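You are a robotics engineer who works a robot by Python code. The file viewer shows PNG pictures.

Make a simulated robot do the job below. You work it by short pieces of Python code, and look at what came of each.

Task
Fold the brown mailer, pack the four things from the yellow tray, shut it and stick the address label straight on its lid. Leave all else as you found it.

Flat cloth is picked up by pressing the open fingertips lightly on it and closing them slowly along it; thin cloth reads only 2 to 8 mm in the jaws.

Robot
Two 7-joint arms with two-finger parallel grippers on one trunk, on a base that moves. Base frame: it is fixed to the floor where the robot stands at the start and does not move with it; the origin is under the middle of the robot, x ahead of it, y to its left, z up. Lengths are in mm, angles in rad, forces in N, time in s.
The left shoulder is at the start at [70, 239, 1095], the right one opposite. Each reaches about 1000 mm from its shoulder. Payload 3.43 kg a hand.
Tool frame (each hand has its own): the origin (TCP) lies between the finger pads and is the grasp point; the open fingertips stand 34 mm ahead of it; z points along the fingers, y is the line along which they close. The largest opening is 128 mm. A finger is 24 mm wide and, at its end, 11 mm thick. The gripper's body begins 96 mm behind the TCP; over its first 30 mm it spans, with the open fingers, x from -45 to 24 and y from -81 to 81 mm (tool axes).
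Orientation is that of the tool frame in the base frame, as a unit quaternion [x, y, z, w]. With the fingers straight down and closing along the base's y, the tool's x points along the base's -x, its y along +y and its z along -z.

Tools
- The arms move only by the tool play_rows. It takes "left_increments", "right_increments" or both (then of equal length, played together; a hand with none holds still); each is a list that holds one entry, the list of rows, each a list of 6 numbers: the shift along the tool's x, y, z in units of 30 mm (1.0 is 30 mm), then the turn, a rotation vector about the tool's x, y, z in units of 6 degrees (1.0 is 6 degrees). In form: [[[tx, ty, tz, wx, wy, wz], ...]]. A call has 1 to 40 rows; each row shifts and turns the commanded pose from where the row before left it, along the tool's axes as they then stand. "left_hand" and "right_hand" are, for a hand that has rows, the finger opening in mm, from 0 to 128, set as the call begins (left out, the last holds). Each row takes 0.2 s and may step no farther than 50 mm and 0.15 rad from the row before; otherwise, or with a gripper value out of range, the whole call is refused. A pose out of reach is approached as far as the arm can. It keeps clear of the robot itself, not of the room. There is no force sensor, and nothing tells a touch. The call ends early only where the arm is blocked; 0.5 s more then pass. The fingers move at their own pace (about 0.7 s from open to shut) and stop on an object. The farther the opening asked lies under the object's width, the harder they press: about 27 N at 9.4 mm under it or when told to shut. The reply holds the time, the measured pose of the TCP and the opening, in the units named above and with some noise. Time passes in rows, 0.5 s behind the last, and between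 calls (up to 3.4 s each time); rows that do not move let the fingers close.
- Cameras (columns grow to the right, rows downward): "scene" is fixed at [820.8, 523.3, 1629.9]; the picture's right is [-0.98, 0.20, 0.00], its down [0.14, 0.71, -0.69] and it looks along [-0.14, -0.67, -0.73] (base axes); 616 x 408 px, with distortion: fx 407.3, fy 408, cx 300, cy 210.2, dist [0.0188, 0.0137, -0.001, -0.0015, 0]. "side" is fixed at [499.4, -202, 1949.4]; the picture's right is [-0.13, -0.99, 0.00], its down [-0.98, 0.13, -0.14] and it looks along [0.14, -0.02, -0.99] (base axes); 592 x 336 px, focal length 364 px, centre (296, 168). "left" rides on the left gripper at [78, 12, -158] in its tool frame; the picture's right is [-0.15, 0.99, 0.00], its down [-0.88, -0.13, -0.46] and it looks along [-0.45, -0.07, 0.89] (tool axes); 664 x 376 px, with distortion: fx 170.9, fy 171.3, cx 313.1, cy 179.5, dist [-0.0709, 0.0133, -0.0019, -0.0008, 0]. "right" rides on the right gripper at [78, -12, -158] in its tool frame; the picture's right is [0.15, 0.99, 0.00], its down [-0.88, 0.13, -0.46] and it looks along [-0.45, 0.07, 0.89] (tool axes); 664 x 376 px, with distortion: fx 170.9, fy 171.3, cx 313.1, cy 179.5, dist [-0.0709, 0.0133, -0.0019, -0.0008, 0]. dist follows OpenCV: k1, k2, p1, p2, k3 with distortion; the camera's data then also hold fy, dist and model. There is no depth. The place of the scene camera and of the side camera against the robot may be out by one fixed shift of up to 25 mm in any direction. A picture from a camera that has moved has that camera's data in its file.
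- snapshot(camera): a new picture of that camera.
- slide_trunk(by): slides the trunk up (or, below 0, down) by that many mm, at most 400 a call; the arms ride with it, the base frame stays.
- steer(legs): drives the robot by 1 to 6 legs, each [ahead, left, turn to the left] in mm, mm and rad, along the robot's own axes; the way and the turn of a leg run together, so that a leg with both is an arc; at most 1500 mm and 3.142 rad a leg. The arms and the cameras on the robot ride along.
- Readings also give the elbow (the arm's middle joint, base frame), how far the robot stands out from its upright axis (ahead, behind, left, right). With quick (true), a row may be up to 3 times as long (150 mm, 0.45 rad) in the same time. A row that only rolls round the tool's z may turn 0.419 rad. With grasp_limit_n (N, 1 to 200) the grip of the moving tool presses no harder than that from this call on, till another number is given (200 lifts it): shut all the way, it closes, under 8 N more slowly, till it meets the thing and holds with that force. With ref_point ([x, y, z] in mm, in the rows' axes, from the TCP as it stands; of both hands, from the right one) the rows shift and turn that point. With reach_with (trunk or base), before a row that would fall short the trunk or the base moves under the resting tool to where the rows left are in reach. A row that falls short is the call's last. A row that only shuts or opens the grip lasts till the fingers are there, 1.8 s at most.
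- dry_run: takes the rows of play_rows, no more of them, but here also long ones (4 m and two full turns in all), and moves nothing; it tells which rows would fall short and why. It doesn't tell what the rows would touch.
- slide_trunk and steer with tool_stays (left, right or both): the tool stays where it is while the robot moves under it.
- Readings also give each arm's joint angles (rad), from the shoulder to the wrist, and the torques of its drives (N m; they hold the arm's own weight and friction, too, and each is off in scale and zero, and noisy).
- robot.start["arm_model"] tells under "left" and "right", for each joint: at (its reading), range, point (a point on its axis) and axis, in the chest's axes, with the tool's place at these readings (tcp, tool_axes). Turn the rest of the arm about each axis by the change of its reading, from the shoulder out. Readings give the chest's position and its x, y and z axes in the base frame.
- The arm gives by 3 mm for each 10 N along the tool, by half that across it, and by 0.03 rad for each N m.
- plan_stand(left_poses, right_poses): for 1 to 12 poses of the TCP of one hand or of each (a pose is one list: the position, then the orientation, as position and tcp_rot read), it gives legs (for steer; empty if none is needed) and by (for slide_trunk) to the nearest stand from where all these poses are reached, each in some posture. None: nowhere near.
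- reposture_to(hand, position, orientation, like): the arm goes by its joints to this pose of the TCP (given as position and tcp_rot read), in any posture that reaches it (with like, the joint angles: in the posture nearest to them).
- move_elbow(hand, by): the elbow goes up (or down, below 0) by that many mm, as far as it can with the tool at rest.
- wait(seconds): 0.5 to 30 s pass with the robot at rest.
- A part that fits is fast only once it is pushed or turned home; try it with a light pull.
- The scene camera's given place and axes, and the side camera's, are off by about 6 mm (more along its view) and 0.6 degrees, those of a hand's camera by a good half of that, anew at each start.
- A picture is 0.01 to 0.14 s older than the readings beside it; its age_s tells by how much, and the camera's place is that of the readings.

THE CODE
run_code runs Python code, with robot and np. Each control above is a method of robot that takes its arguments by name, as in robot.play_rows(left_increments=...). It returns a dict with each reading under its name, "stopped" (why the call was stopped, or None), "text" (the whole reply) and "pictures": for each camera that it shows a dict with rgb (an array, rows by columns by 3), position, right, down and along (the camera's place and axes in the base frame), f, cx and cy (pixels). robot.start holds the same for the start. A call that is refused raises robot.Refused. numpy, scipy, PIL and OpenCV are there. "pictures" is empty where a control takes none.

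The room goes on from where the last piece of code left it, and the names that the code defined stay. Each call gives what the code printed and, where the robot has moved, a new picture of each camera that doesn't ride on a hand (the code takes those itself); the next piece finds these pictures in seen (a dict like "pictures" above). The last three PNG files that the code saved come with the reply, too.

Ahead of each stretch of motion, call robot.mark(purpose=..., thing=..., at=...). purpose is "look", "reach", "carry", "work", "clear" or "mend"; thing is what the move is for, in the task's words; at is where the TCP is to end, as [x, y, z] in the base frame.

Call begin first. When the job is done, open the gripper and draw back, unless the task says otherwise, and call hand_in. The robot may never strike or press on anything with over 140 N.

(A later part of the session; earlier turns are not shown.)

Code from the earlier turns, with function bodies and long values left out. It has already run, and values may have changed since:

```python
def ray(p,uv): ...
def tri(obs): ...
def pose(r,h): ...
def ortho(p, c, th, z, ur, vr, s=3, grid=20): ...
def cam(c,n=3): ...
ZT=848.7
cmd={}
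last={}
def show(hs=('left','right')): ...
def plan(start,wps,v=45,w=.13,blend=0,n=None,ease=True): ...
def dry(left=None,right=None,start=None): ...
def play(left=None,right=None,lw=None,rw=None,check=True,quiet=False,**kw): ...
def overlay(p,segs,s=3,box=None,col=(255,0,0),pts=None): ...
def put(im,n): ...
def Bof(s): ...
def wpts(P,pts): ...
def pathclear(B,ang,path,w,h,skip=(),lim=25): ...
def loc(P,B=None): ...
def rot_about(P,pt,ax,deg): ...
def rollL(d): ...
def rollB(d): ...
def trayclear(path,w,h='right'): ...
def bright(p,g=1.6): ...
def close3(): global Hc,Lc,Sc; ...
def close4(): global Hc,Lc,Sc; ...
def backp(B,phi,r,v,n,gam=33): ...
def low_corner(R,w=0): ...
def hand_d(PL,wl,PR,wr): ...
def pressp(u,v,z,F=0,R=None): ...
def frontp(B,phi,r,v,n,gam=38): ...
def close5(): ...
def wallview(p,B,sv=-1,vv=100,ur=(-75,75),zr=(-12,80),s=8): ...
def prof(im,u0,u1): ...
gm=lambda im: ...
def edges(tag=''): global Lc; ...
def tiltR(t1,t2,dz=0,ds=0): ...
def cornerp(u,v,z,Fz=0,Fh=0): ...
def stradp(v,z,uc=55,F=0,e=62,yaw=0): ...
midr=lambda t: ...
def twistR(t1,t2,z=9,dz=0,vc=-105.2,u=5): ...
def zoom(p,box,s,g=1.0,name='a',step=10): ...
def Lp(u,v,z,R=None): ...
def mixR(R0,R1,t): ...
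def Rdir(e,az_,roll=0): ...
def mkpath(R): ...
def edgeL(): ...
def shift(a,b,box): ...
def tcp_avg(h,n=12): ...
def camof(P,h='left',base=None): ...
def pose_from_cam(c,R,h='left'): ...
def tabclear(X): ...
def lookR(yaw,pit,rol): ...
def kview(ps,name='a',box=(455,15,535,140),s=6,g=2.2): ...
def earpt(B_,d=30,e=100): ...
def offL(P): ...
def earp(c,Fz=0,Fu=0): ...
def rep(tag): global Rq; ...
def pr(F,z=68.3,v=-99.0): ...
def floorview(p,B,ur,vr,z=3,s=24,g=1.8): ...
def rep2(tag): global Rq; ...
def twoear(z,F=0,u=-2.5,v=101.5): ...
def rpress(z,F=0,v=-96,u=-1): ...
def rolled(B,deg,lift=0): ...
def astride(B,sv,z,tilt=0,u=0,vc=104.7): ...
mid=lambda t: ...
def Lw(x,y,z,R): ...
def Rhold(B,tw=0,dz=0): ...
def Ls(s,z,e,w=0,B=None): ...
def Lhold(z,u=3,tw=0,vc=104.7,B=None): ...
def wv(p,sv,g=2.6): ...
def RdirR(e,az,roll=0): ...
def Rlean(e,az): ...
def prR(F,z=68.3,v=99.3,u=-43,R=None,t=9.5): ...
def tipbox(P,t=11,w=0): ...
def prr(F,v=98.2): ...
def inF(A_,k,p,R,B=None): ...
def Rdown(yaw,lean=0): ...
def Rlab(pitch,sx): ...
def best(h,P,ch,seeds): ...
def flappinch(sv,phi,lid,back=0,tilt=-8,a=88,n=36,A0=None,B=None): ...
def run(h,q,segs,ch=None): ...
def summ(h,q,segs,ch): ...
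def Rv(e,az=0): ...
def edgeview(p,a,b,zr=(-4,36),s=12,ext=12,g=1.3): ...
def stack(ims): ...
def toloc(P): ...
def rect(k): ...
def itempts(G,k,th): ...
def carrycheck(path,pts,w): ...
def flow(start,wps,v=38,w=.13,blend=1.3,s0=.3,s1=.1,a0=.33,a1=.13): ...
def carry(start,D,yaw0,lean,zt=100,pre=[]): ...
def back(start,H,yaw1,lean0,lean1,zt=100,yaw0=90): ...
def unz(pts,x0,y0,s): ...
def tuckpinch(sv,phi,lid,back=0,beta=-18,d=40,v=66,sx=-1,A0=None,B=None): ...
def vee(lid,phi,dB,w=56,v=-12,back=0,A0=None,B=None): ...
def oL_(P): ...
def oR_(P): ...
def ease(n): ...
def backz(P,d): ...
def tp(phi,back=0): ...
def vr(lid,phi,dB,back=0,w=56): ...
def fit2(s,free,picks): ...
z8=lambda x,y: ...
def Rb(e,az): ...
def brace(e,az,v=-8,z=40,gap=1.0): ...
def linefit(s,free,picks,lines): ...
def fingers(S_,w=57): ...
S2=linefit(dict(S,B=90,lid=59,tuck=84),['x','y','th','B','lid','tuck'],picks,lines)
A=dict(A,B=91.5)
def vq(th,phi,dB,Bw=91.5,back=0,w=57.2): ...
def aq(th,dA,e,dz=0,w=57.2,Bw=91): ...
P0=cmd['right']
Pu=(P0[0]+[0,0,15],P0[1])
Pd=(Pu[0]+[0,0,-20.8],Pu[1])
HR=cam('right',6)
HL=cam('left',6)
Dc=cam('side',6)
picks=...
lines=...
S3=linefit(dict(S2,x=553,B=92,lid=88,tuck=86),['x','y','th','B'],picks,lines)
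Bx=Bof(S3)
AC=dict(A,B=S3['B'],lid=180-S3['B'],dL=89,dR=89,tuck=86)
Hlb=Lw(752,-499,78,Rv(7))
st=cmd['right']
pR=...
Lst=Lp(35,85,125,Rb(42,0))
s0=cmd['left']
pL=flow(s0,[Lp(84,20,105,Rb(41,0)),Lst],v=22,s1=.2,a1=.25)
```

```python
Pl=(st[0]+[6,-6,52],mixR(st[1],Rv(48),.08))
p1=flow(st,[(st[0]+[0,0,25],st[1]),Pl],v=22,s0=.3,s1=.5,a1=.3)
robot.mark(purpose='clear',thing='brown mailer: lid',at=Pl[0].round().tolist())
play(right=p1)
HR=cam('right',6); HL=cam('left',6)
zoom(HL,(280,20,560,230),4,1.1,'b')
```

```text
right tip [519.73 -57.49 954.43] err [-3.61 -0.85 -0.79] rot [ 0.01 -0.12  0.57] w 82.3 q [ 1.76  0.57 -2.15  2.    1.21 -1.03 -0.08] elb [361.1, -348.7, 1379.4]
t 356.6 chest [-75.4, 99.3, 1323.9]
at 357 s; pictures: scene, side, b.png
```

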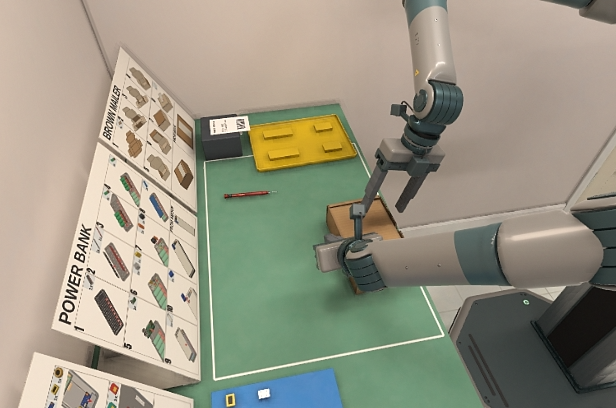

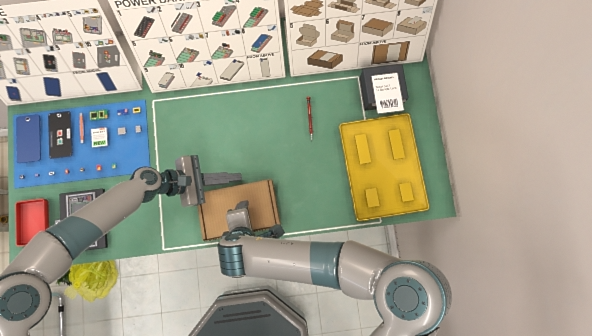

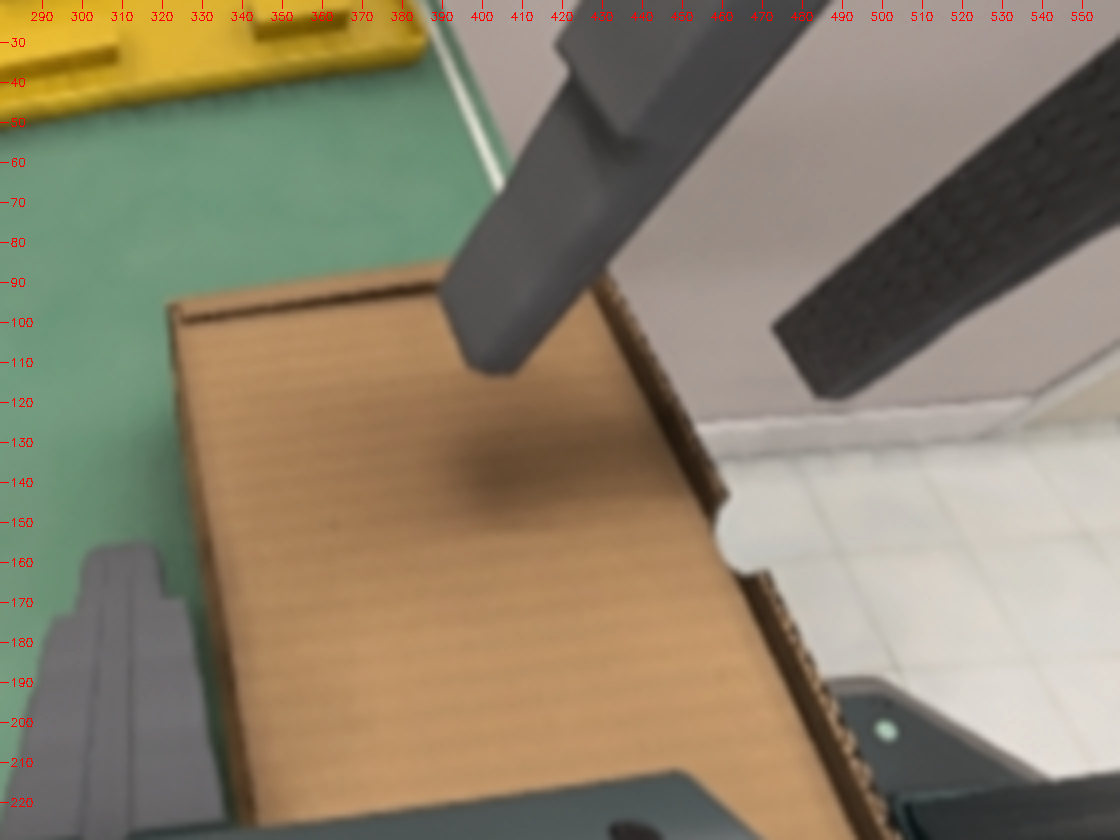

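```python
Hlb=Lw(757,-498,77,Rv(7))
pR=flow(Pl,[Lw(600,-250,135,Rv(48)),Lw(700,-470,100,Rv(14)),Hlb],v=36,w=.12,s0=.4,s1=.15,a1=.25,blend=1.6)
pL=plan(s0,[Lp(84,20,105,Rb(41,0)),Lst],n=len(pR),blend=1)
robot.mark(purpose='reach',thing='address label',at=Lw(795,-499,74,Rv(7))[0].round().tolist())
play(left=pL,right=pR,rw=26)
HR=cam('right',8); Sc=cam('scene',6); Dc=cam('side',6)
put(overlay(HR,rect('label'),6,(210,50,420,220)),'a'); zoom(HR,(210,50,420,220),6,1.2,'b'); zoom(Sc,(190,100,290,170),12,1.1,'c')
```

```text
left tip [581.45  65.02 975.1 ] err [-0.8   2.65  1.55] rot [ 0.35 -0.18 -0.03] w 0.2 q [ 1.79  0.28 -2.51  1.5  -2.74 -0.41  1.15] elb [399.4, 440.8, 1399.0]
right tip [ 756.13 -496.32  924.96] err [-0.85  1.3  -0.64] rot [0.32 0.16 0.61] w 25.7 q [ 0.9   0.92 -1.51  0.9  -1.66 -0.51  1.62] elb [215.3, -460.8, 1160.3]
t 361.4 chest [-75.6, 97.5, 1333.9]
at 361 s; pictures: scene, side, a.png, b.png, c.png
```

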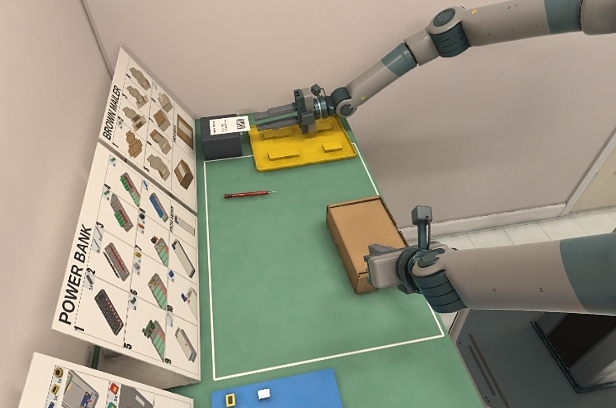

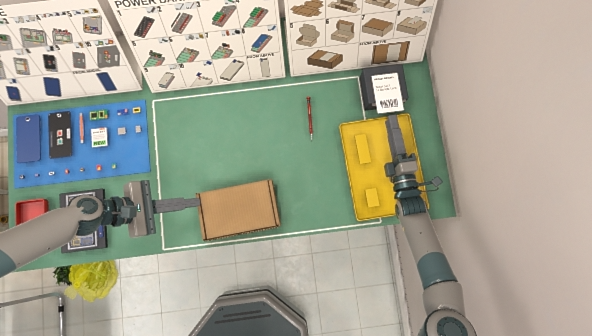

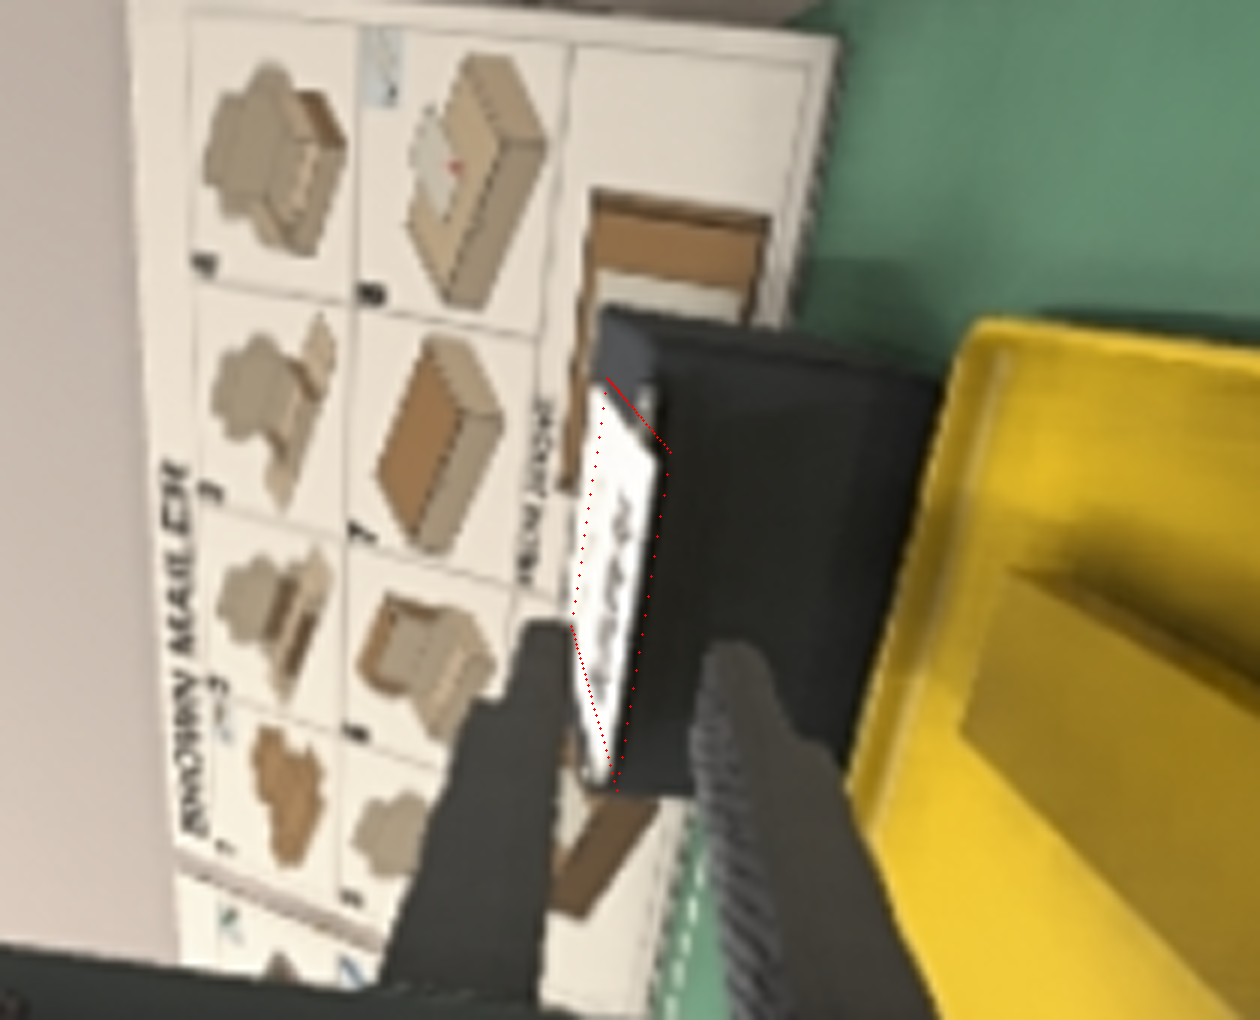

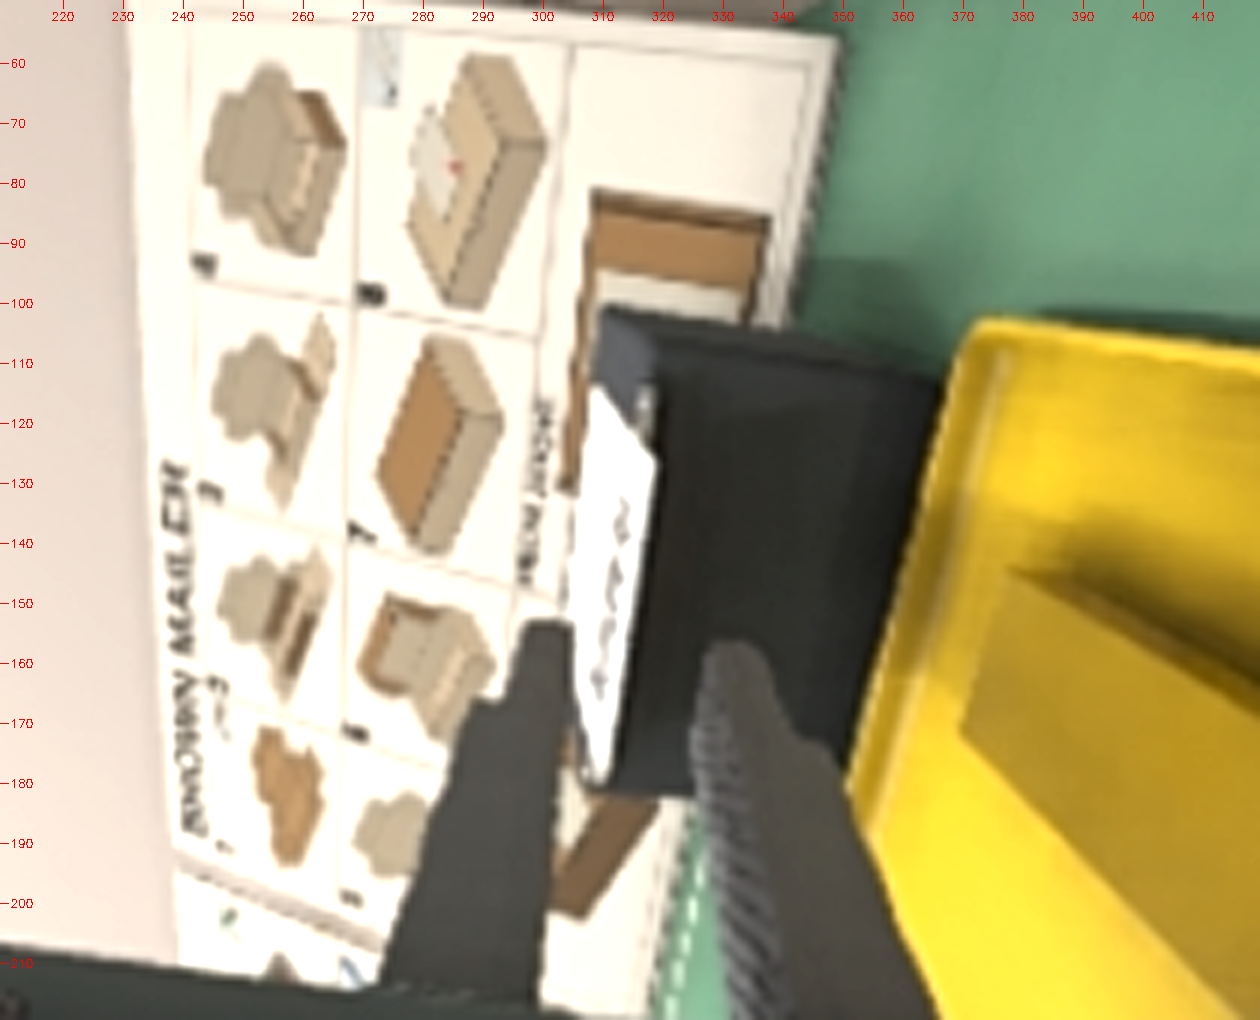

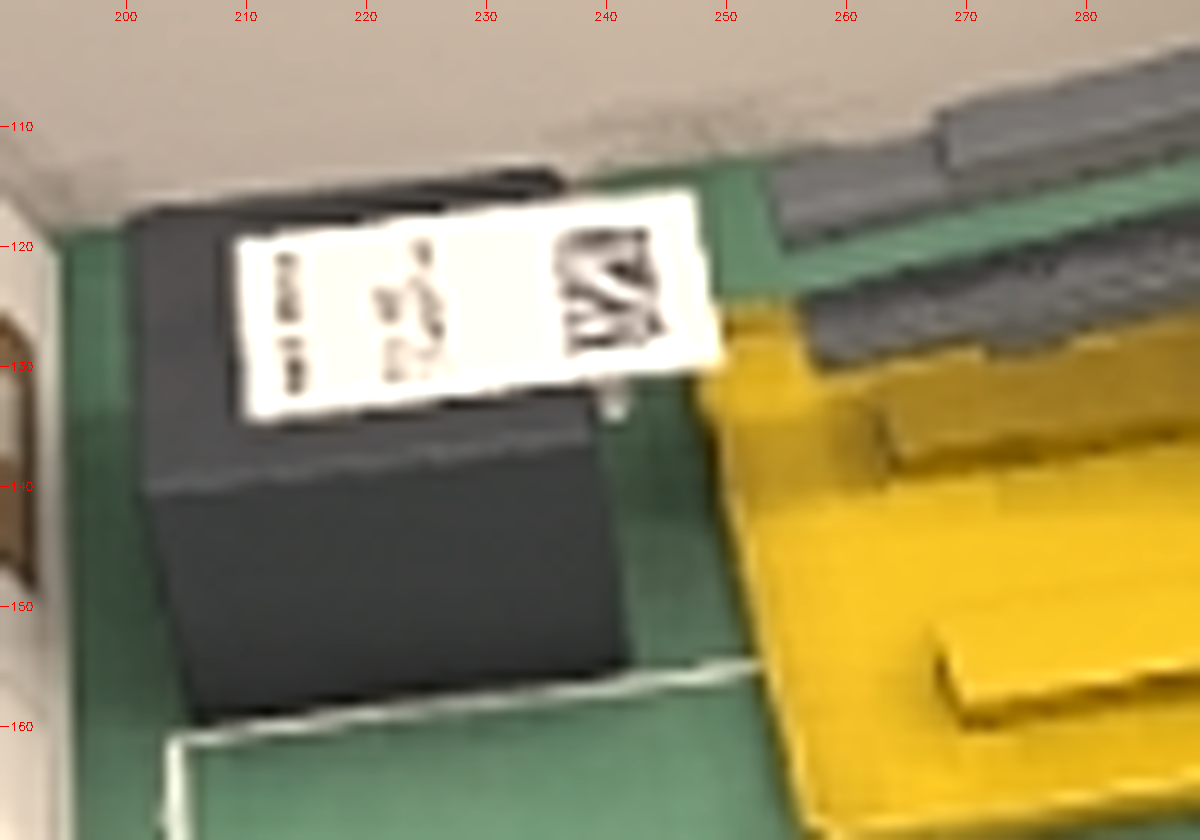

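```python
zoom(Dc,(355,65,415,125),16,1.0,'a',5)
for nm,obs in dict(nr=[(HR,(319,126.3)),(Sc,(247.3,115.5)),(Dc,(403.3,109.3))],nl=[(HR,(310.3,180.7)),(Sc,(249.7,129.8)),(Dc,(377,112.8))],fr=[(HR,(307.8,113.7)),(Sc,(209,119.3)),(Dc,(396.8,72.2))],barL=[(Sc,(240.7,133.7)),(Dc,(371.7,104))],barR=[(HR,(317.2,114)),(Dc,(405,100))]).items():
    X,res=tri(obs); print(nm,np.round(X-[0,0,ZT],1),[r.tolist() for r in res])
for uv,x in (((319,126.3),774.7),((310.3,180.7),774.5),((307.8,113.7),890)):
    v=ray(HR,uv)[0]; X=HR['position']+v*(x-HR['position'][0])/v[0]; print(np.round(X-[0,0,ZT],1))
```

```text
nr [ 775.4 -536.3   75.8] [[0.6, 0.3], [-0.1, -0.4], [-0.1, 0.1]]
nl [ 775.7 -460.    75.9] [[0.4, 0.5], [0.1, -0.1], [0.1, -0.4]]
fr [ 889.1 -535.3   78.1] [[0.7, 0.3], [0.0, -0.5], [-0.2, -0.2]]
barL [ 803.5 -449.    73.6] [[0.0, 0.0], [0.0, -0.0]]
barR [ 802.6 -546.8   76.3] [[0.1, 0.5], [0.2, -0.1]]
[ 774.7 -536.7   76.7]
[ 774.5 -461.5   76.8]
[ 890.  -535.6   79.3]
at 361 s; pictures: a.png
```

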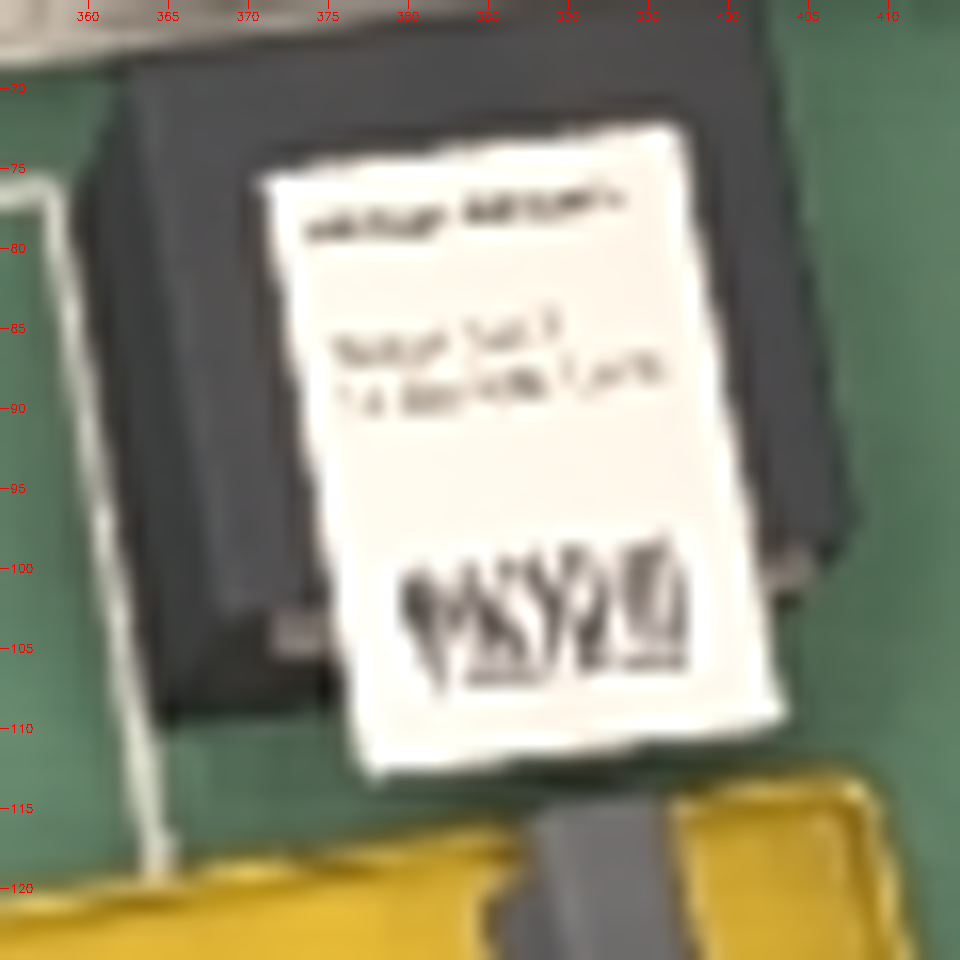

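```python
Glb=Lw(793.5,-499.3,76.6,Rv(3.2,-.2))
print(trayclear([Glb],26))
robot.mark(purpose='reach',thing='address label',at=Glb[0].round().tolist())
play(right=flow(cmd['right'],[Glb],v=14,s0=.3,s1=.15,a1=.3),rw=20)
HR=cam('right',6); zoom(HR,(250,90,380,200),9,1.1,'a')
play(right=[Glb],rw=0,grasp_limit_n=10)
HR1=cam('right',6); zoom(HR1,(250,90,380,200),9,1.1,'b'); Sc=cam('scene',6); zoom(Sc,(190,100,290,170),12,1.1,'c')
```

```text
23.0
right tip [ 794.45 -499.5   925.13] err [ 0.95 -0.42 -0.2 ] rot [ 0.06 -0.05  0.37] w 20.0 q [ 0.94  0.75 -1.6   0.58 -1.8  -0.61  1.87] elb [258.1, -407.1, 1139.4]
t 363.4 chest [-75.4, 97.7, 1333.9]
right tip [ 792.56 -498.13  926.53] err [-0.95  0.88  1.  ] rot [ 0.06 -0.39  0.48] w 0.3 q [ 0.94  0.76 -1.59  0.59 -1.8  -0.62  1.87] elb [258.5, -407.0, 1139.6]
t 364.8 chest [-75.9, 97.8, 1334.0]
at 365 s; pictures: scene, side, a.png, b.png, c.png
```

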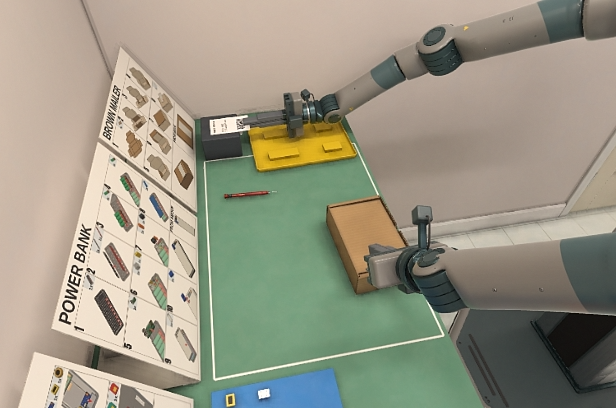

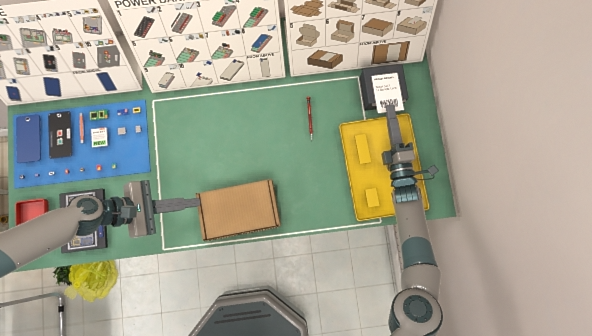

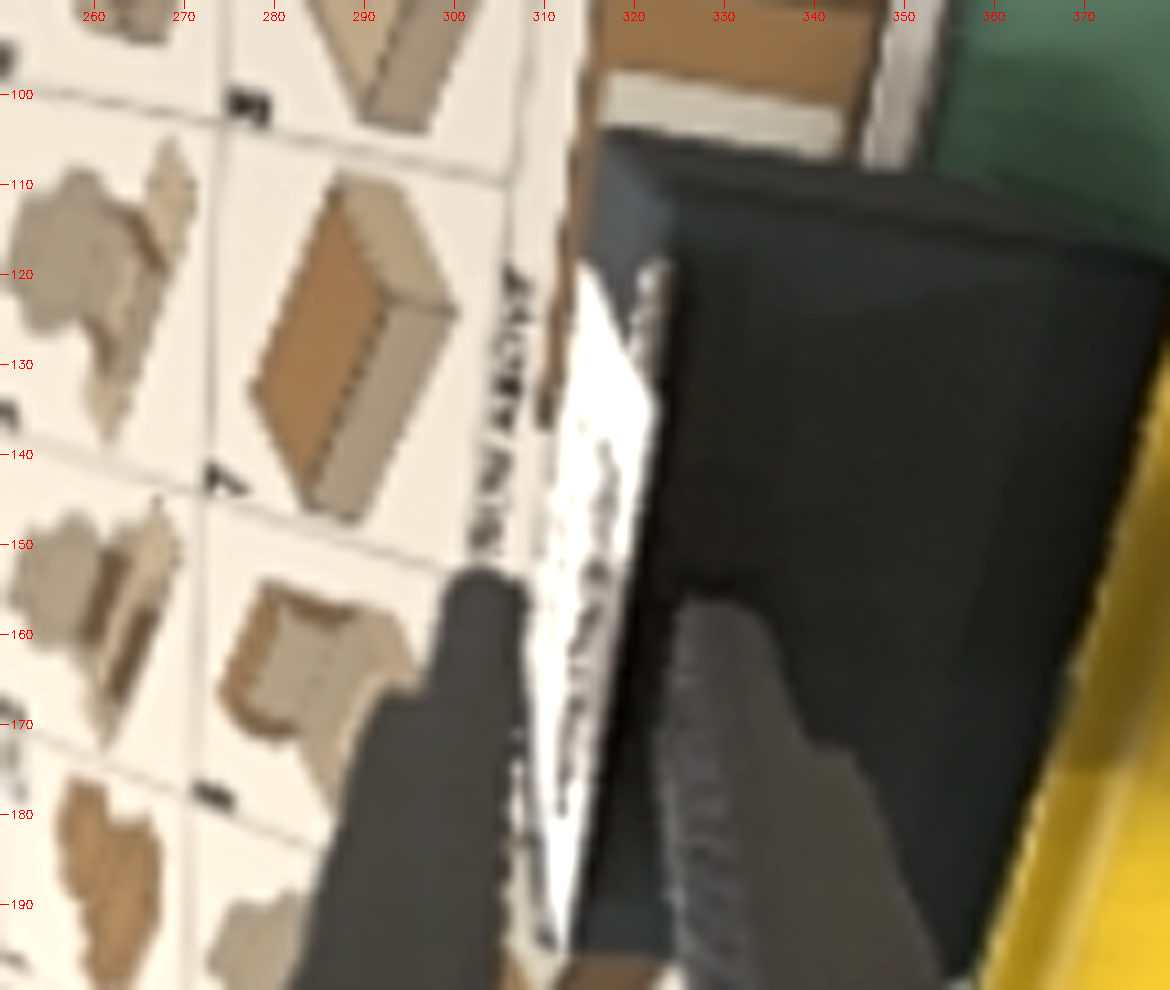

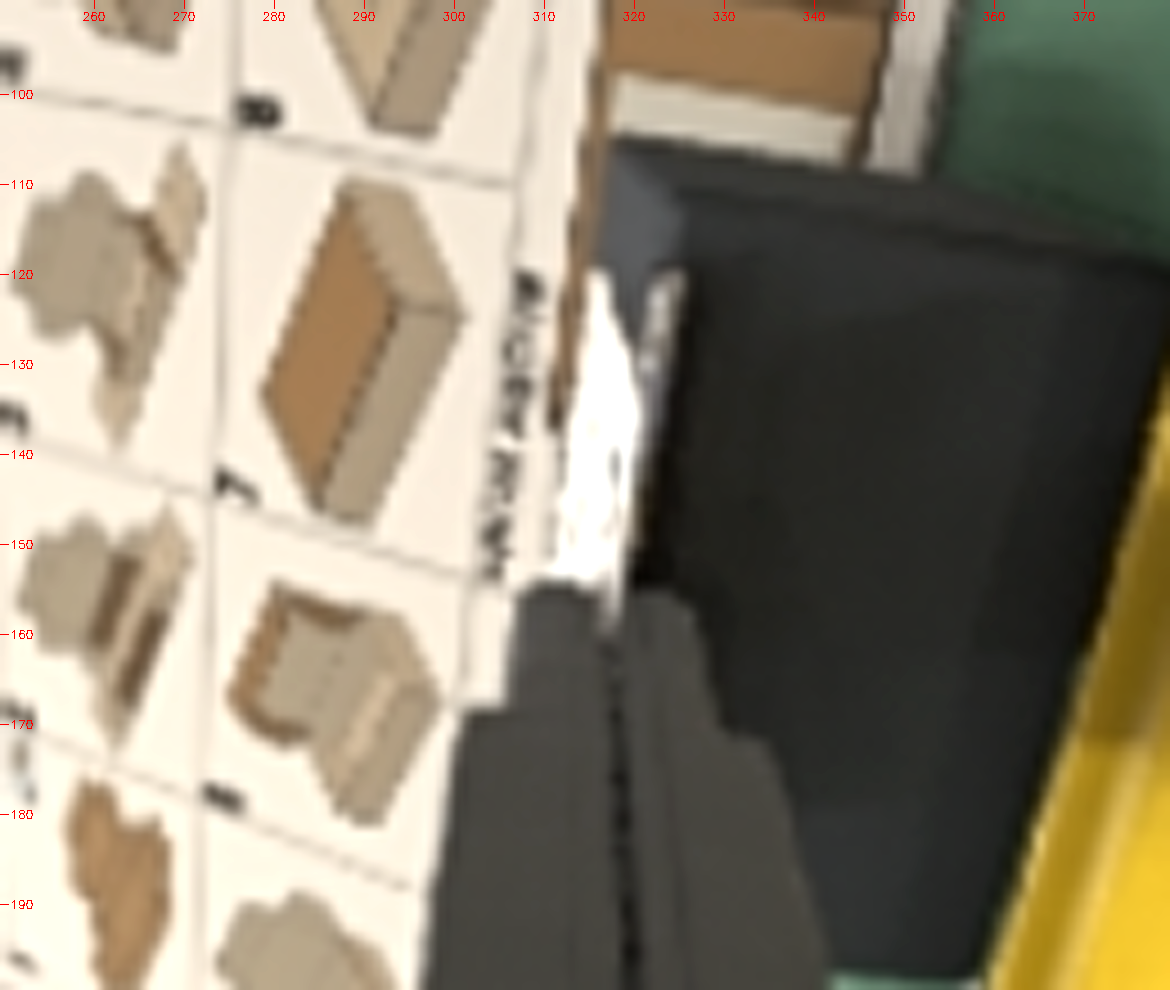

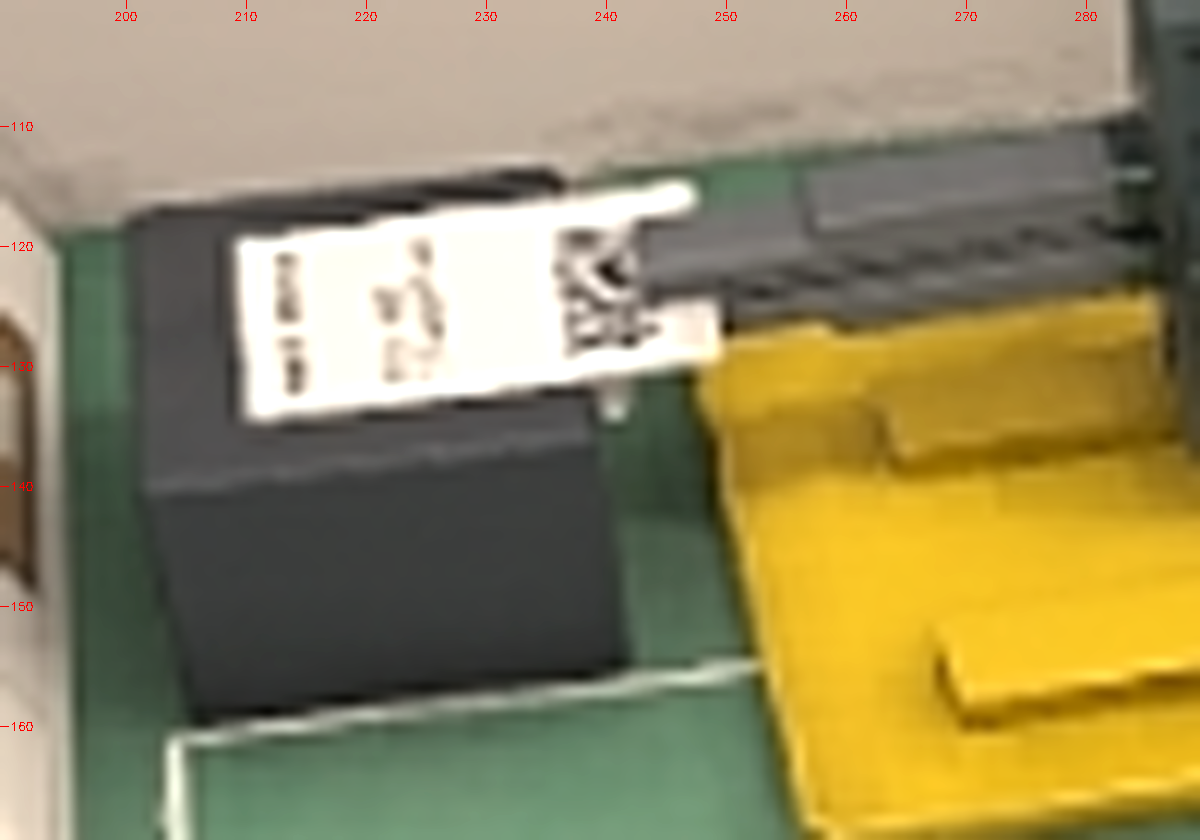

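```python
Gm=pose(last,'right')
P1=(Glb[0]+[-16,0,20],Glb[1])
robot.mark(purpose='work',thing='address label (peel off)',at=P1[0].round().tolist())
play(right=flow(Glb,[P1],v=7,s0=.3,s1=.5,a1=.3))
HR2=cam('right',6); zoom(HR2,(250,70,400,200),8,1.1,'b'); Sc=cam('scene',6); zoom(Sc,(190,95,290,165),12,1.1,'c'); Dc=cam('side',6); zoom(Dc,(355,60,415,130),12,1.0,'a',5)
```

```text
right tip [ 775.75 -497.76  944.13] err [-1.75  1.38 -1.2 ] rot [ 0.17 -0.05  0.25] w 0.3 q [ 0.92  0.87 -1.51  0.82 -1.7  -0.56  1.68] elb [224.9, -445.5, 1156.1]
t 366.3 chest [-75.8, 97.6, 1333.9]
at 366 s; pictures: scene, side, b.png, c.png, a.png
```

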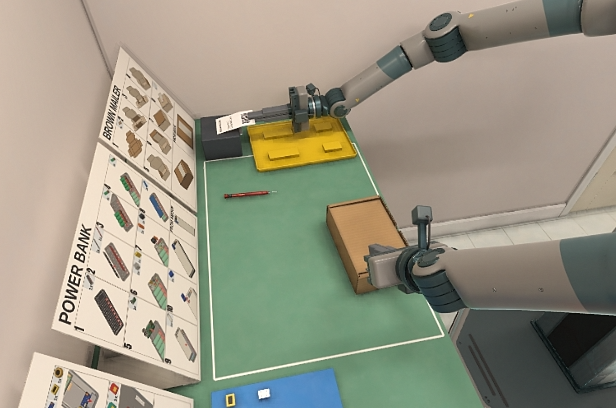

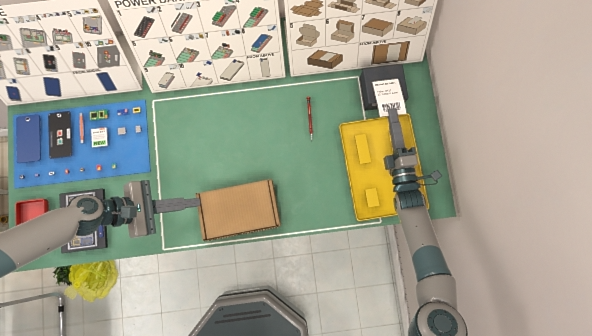

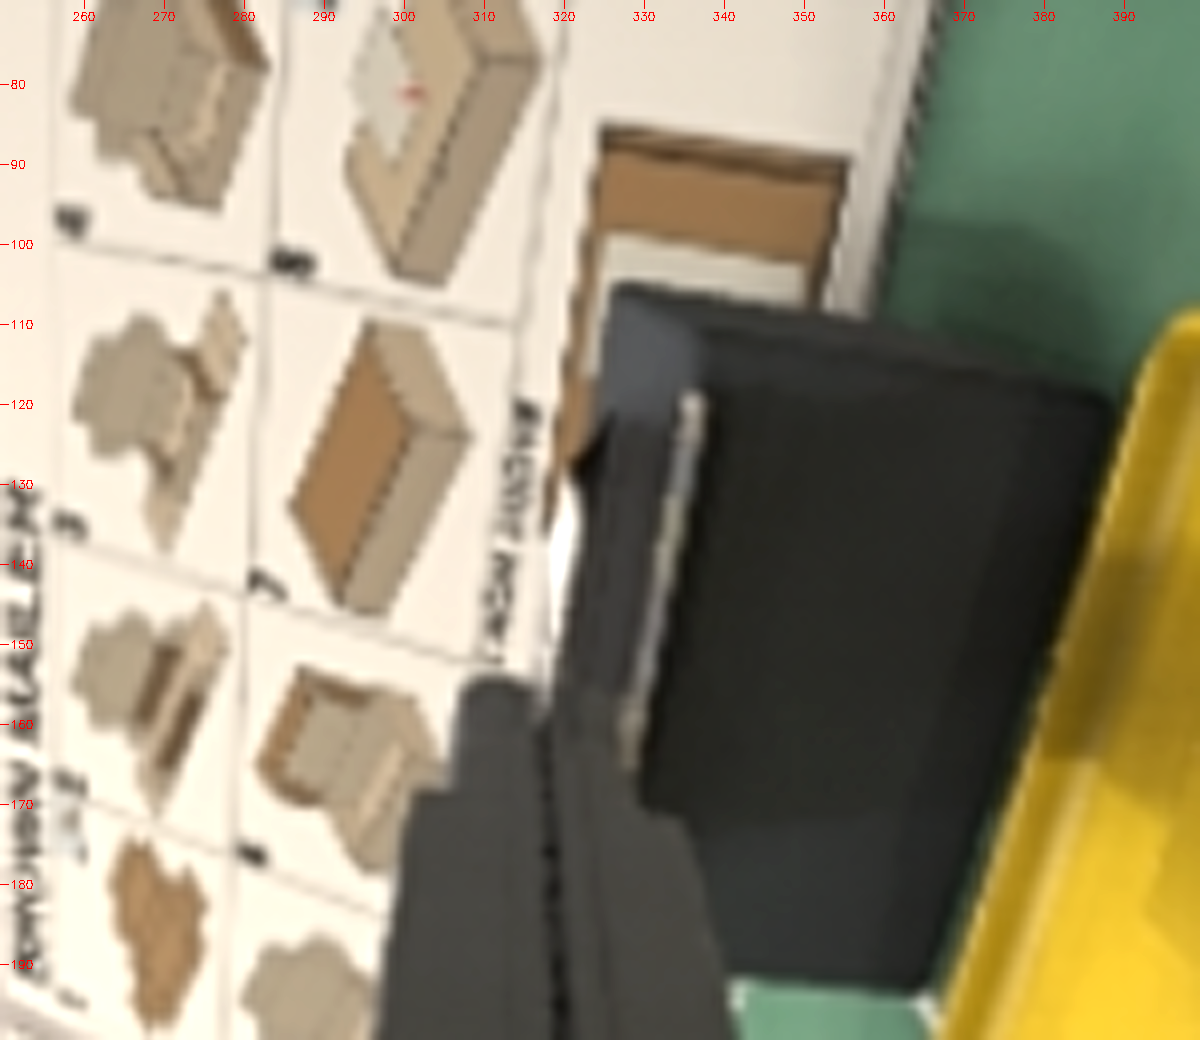

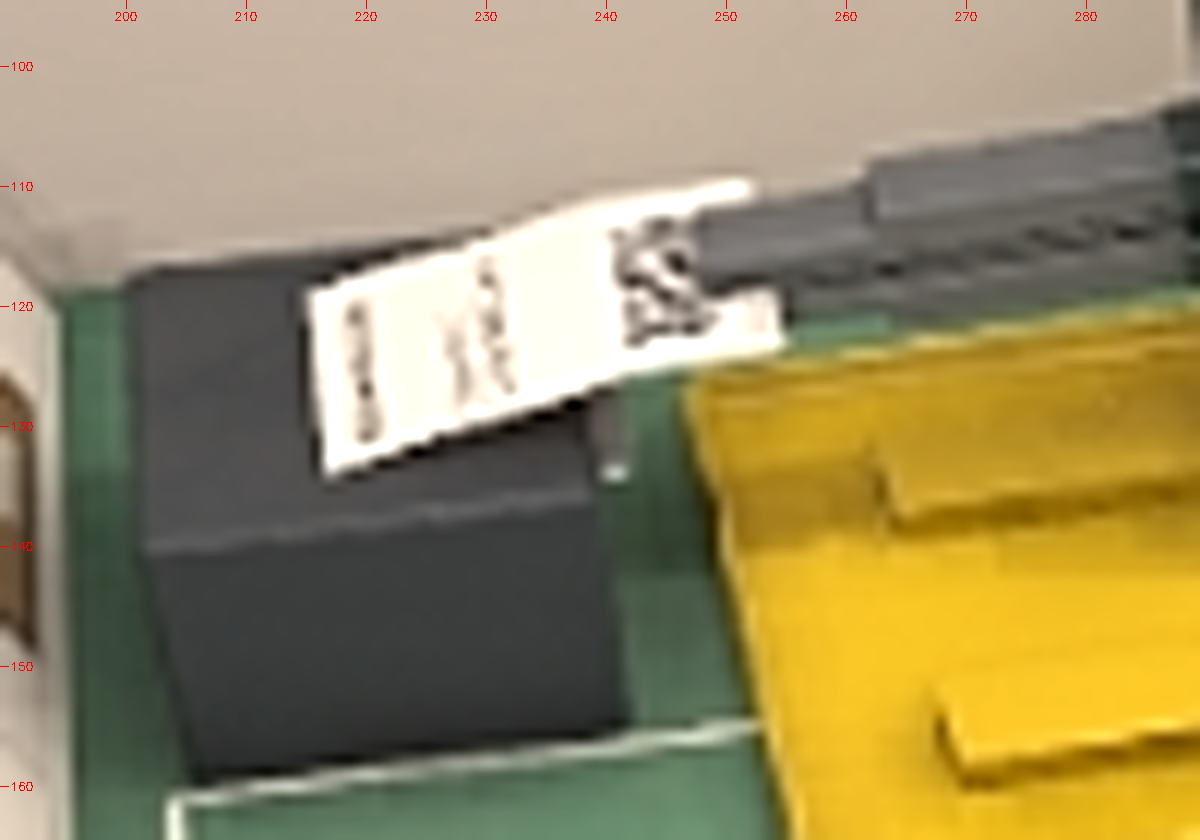

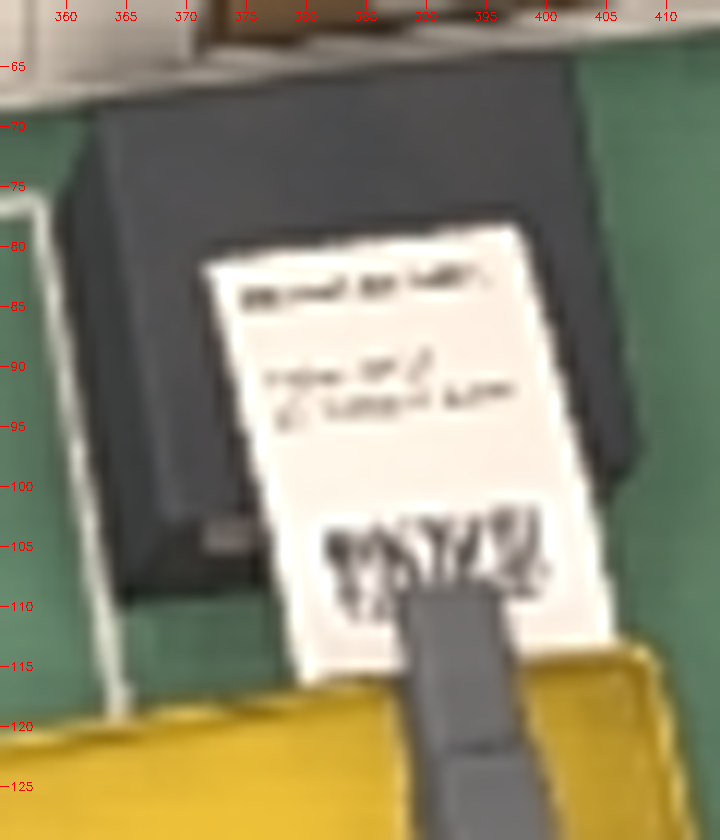

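```python
print(Bx, S3, AC)
show()
ps=cam('side',4); pc=cam('scene',4); pr=cam('right',2)
put(zoom(ps,(150,0,592,336),3) if False else ps['rgb'],'side.png')
put(pc['rgb'],'scene.png'); put(pr['rgb'],'right.png')
```

```text
(array([552.3, -24.7, 848.7]), array([[ 1.  , -0.06,  0.  ],
       [ 0.06,  1.  ,  0.  ],
       [ 0.  ,  0.  ,  1.  ]])) {'F': 88, 'B': 93.0, 'eFR': 90, 'eBR': 90, 'eFL': 90, 'eBL': 90, 'oR': 90, 'iR': 180, 'oL': 90, 'iL': 180, 'dL': 89, 'dR': 89, 'lid': 88, 'tuck': 86, 'x': 552.3, 'y': -24.7, 'th': 3.4, 'XT': 258.7} {'F': 88, 'B': 93.0, 'eFR': 90, 'eBR': 90, 'eFL': 90, 'eBL': 90, 'oR': 90, 'iR': 180, 'oL': 90, 'iL': 180, 'lid': 87.0, 'dL': 89, 'dR': 89, 'tuck': 86}
left tip [581.07  64.88 975.33] err [-1.1   2.55  1.75] rot [ 0.28 -0.17 -0.22] w 0.2 q [ 1.79  0.28 -2.51  1.5  -2.74 -0.41  1.15] elb [399.4, 440.8, 1399.0]
right tip [ 775.75 -497.76  944.13] err [-1.75  1.38 -1.2 ] rot [ 0.17 -0.05  0.25] w 0.3 q [ 0.92  0.87 -1.51  0.82 -1.7  -0.56  1.68] elb [224.9, -445.5, 1156.1]
t 366.3 chest [-75.8, 97.6, 1333.9]
at 366 s; pictures: side.png.png, scene.png.png, right.png.png
```

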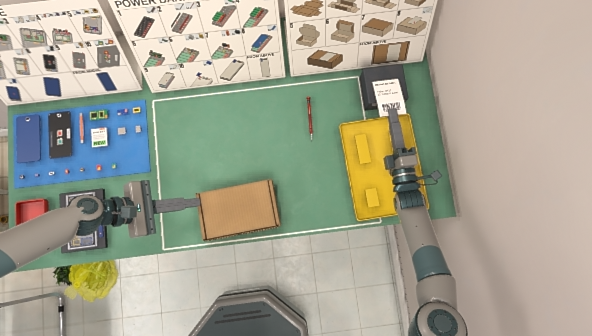

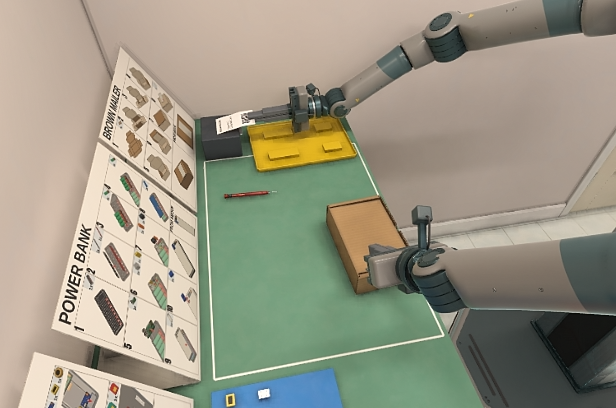

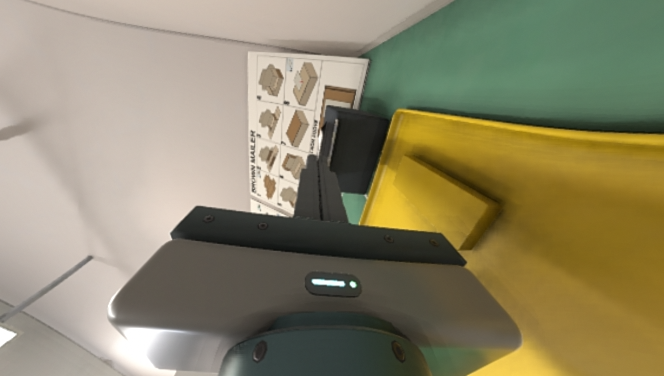

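```python
from PIL import Image
im=Image.fromarray(ps['rgb'][60:260,170:450].astype(np.uint8)).resize((1120,800),Image.BICUBIC); im.save('a.png')
im=Image.fromarray(pc['rgb'][80:180,180:340].astype(np.uint8)).resize((1120,700),Image.BICUBIC); im.save('b.png')
im=Image.fromarray(pr['rgb'][80:240,240:420].astype(np.uint8)).resize((1080,960),Image.BICUBIC); im.save('c.png')
```

```text
at 366 s; pictures: a.png, b.png, c.png
```

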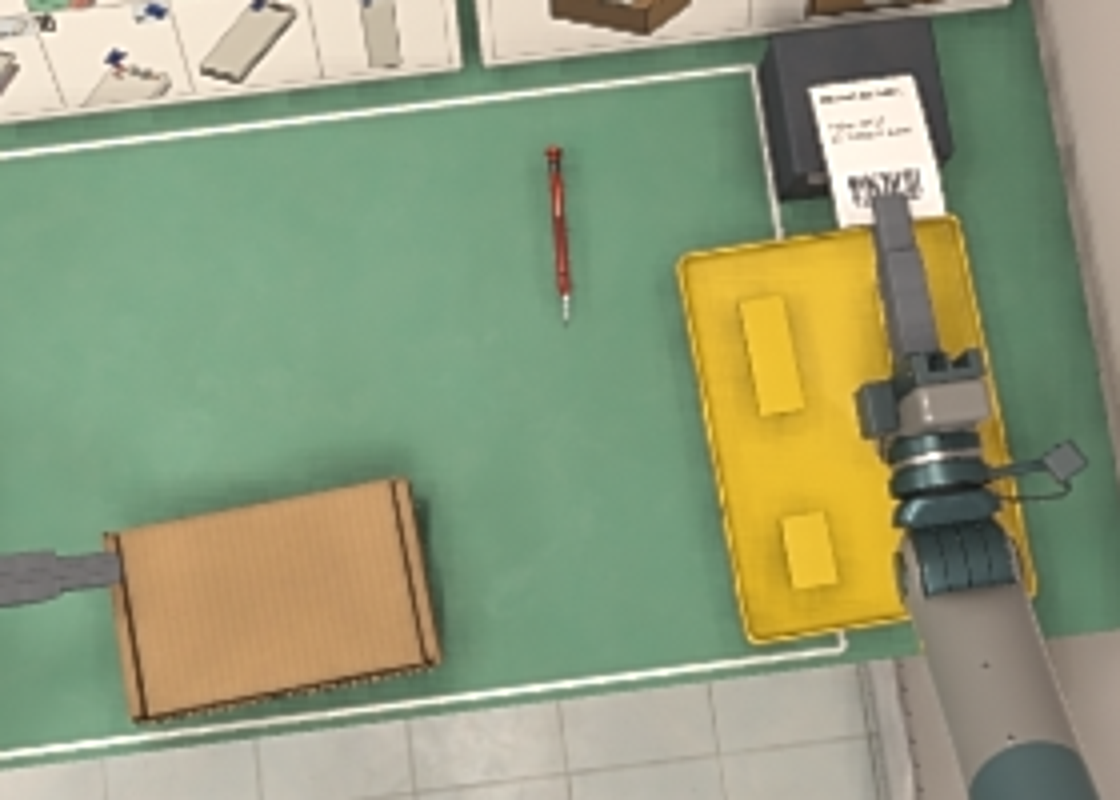

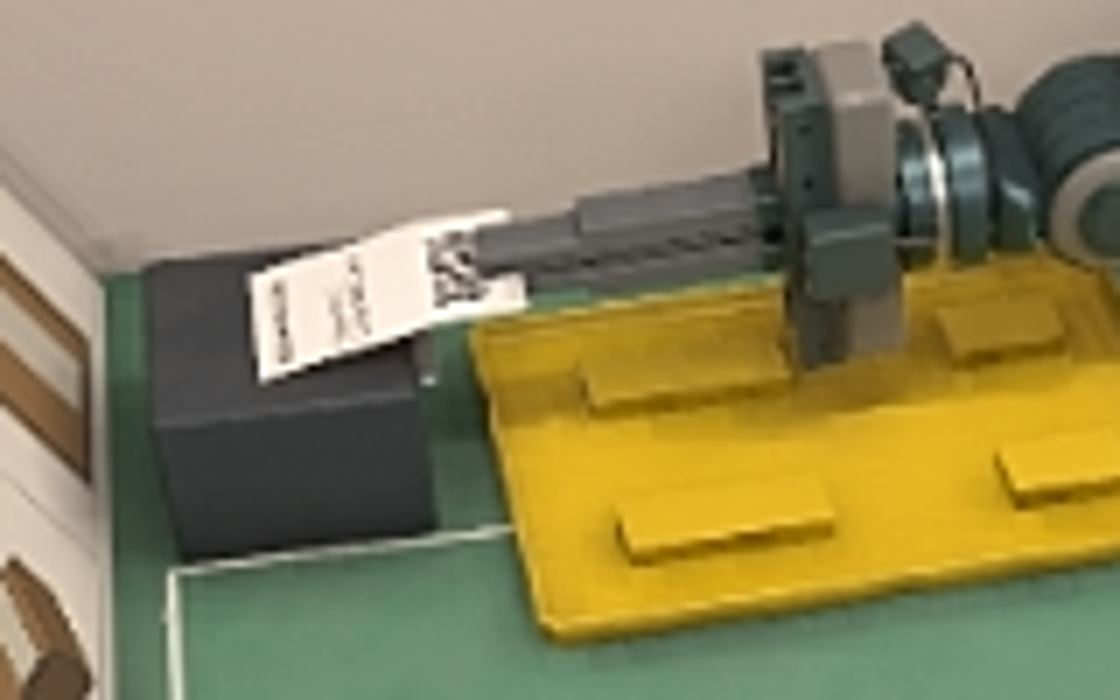

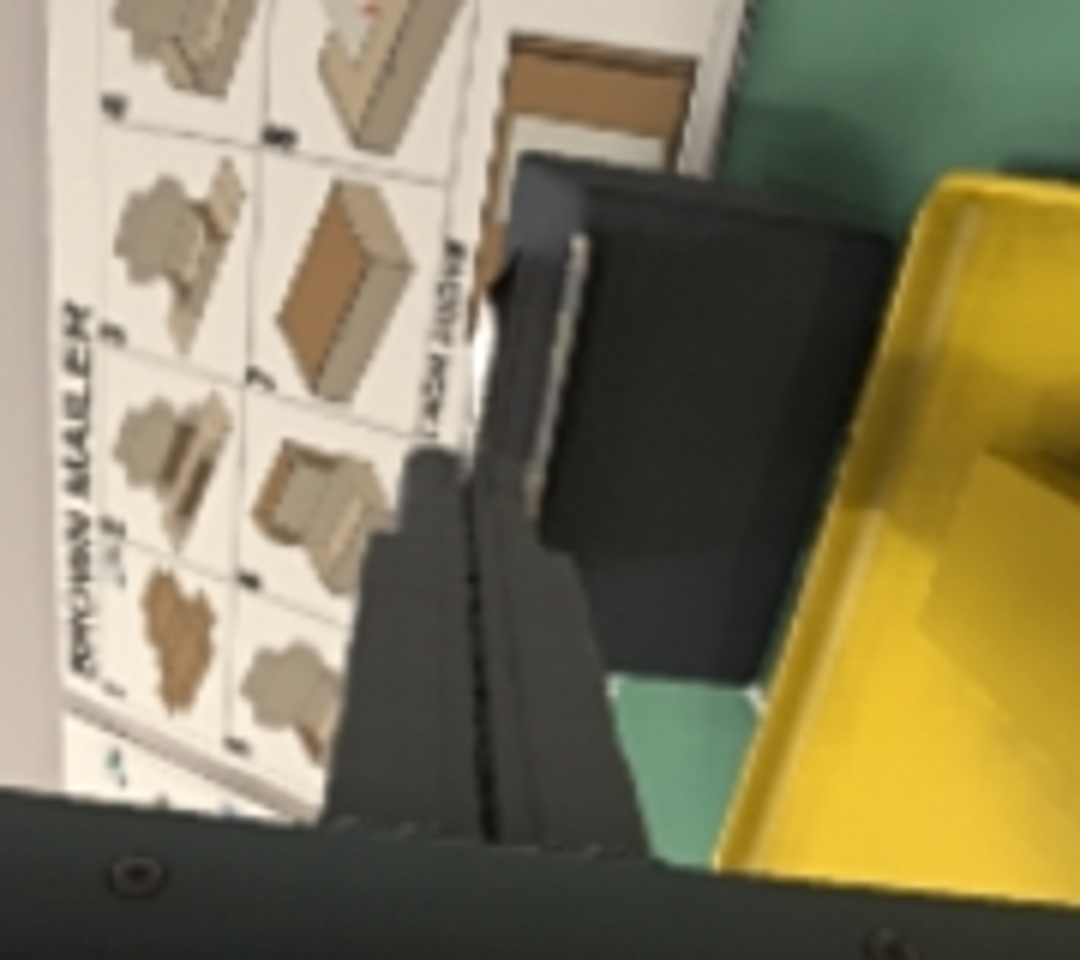

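```python
zoom(ps,(335,0,440,75),10,name='a')
th=np.deg2rad(3.4)
i1=ortho(ps,Bx[0],th,ZT+65,(-100,100),(-140,140),s=4)
put(i1,'b')
i2=ortho(pc,Bx[0],th,ZT+65,(-100,100),(-140,140),s=4)
put(i2,'c')
```

```text
at 366 s; pictures: a.png, b.png, c.png
```

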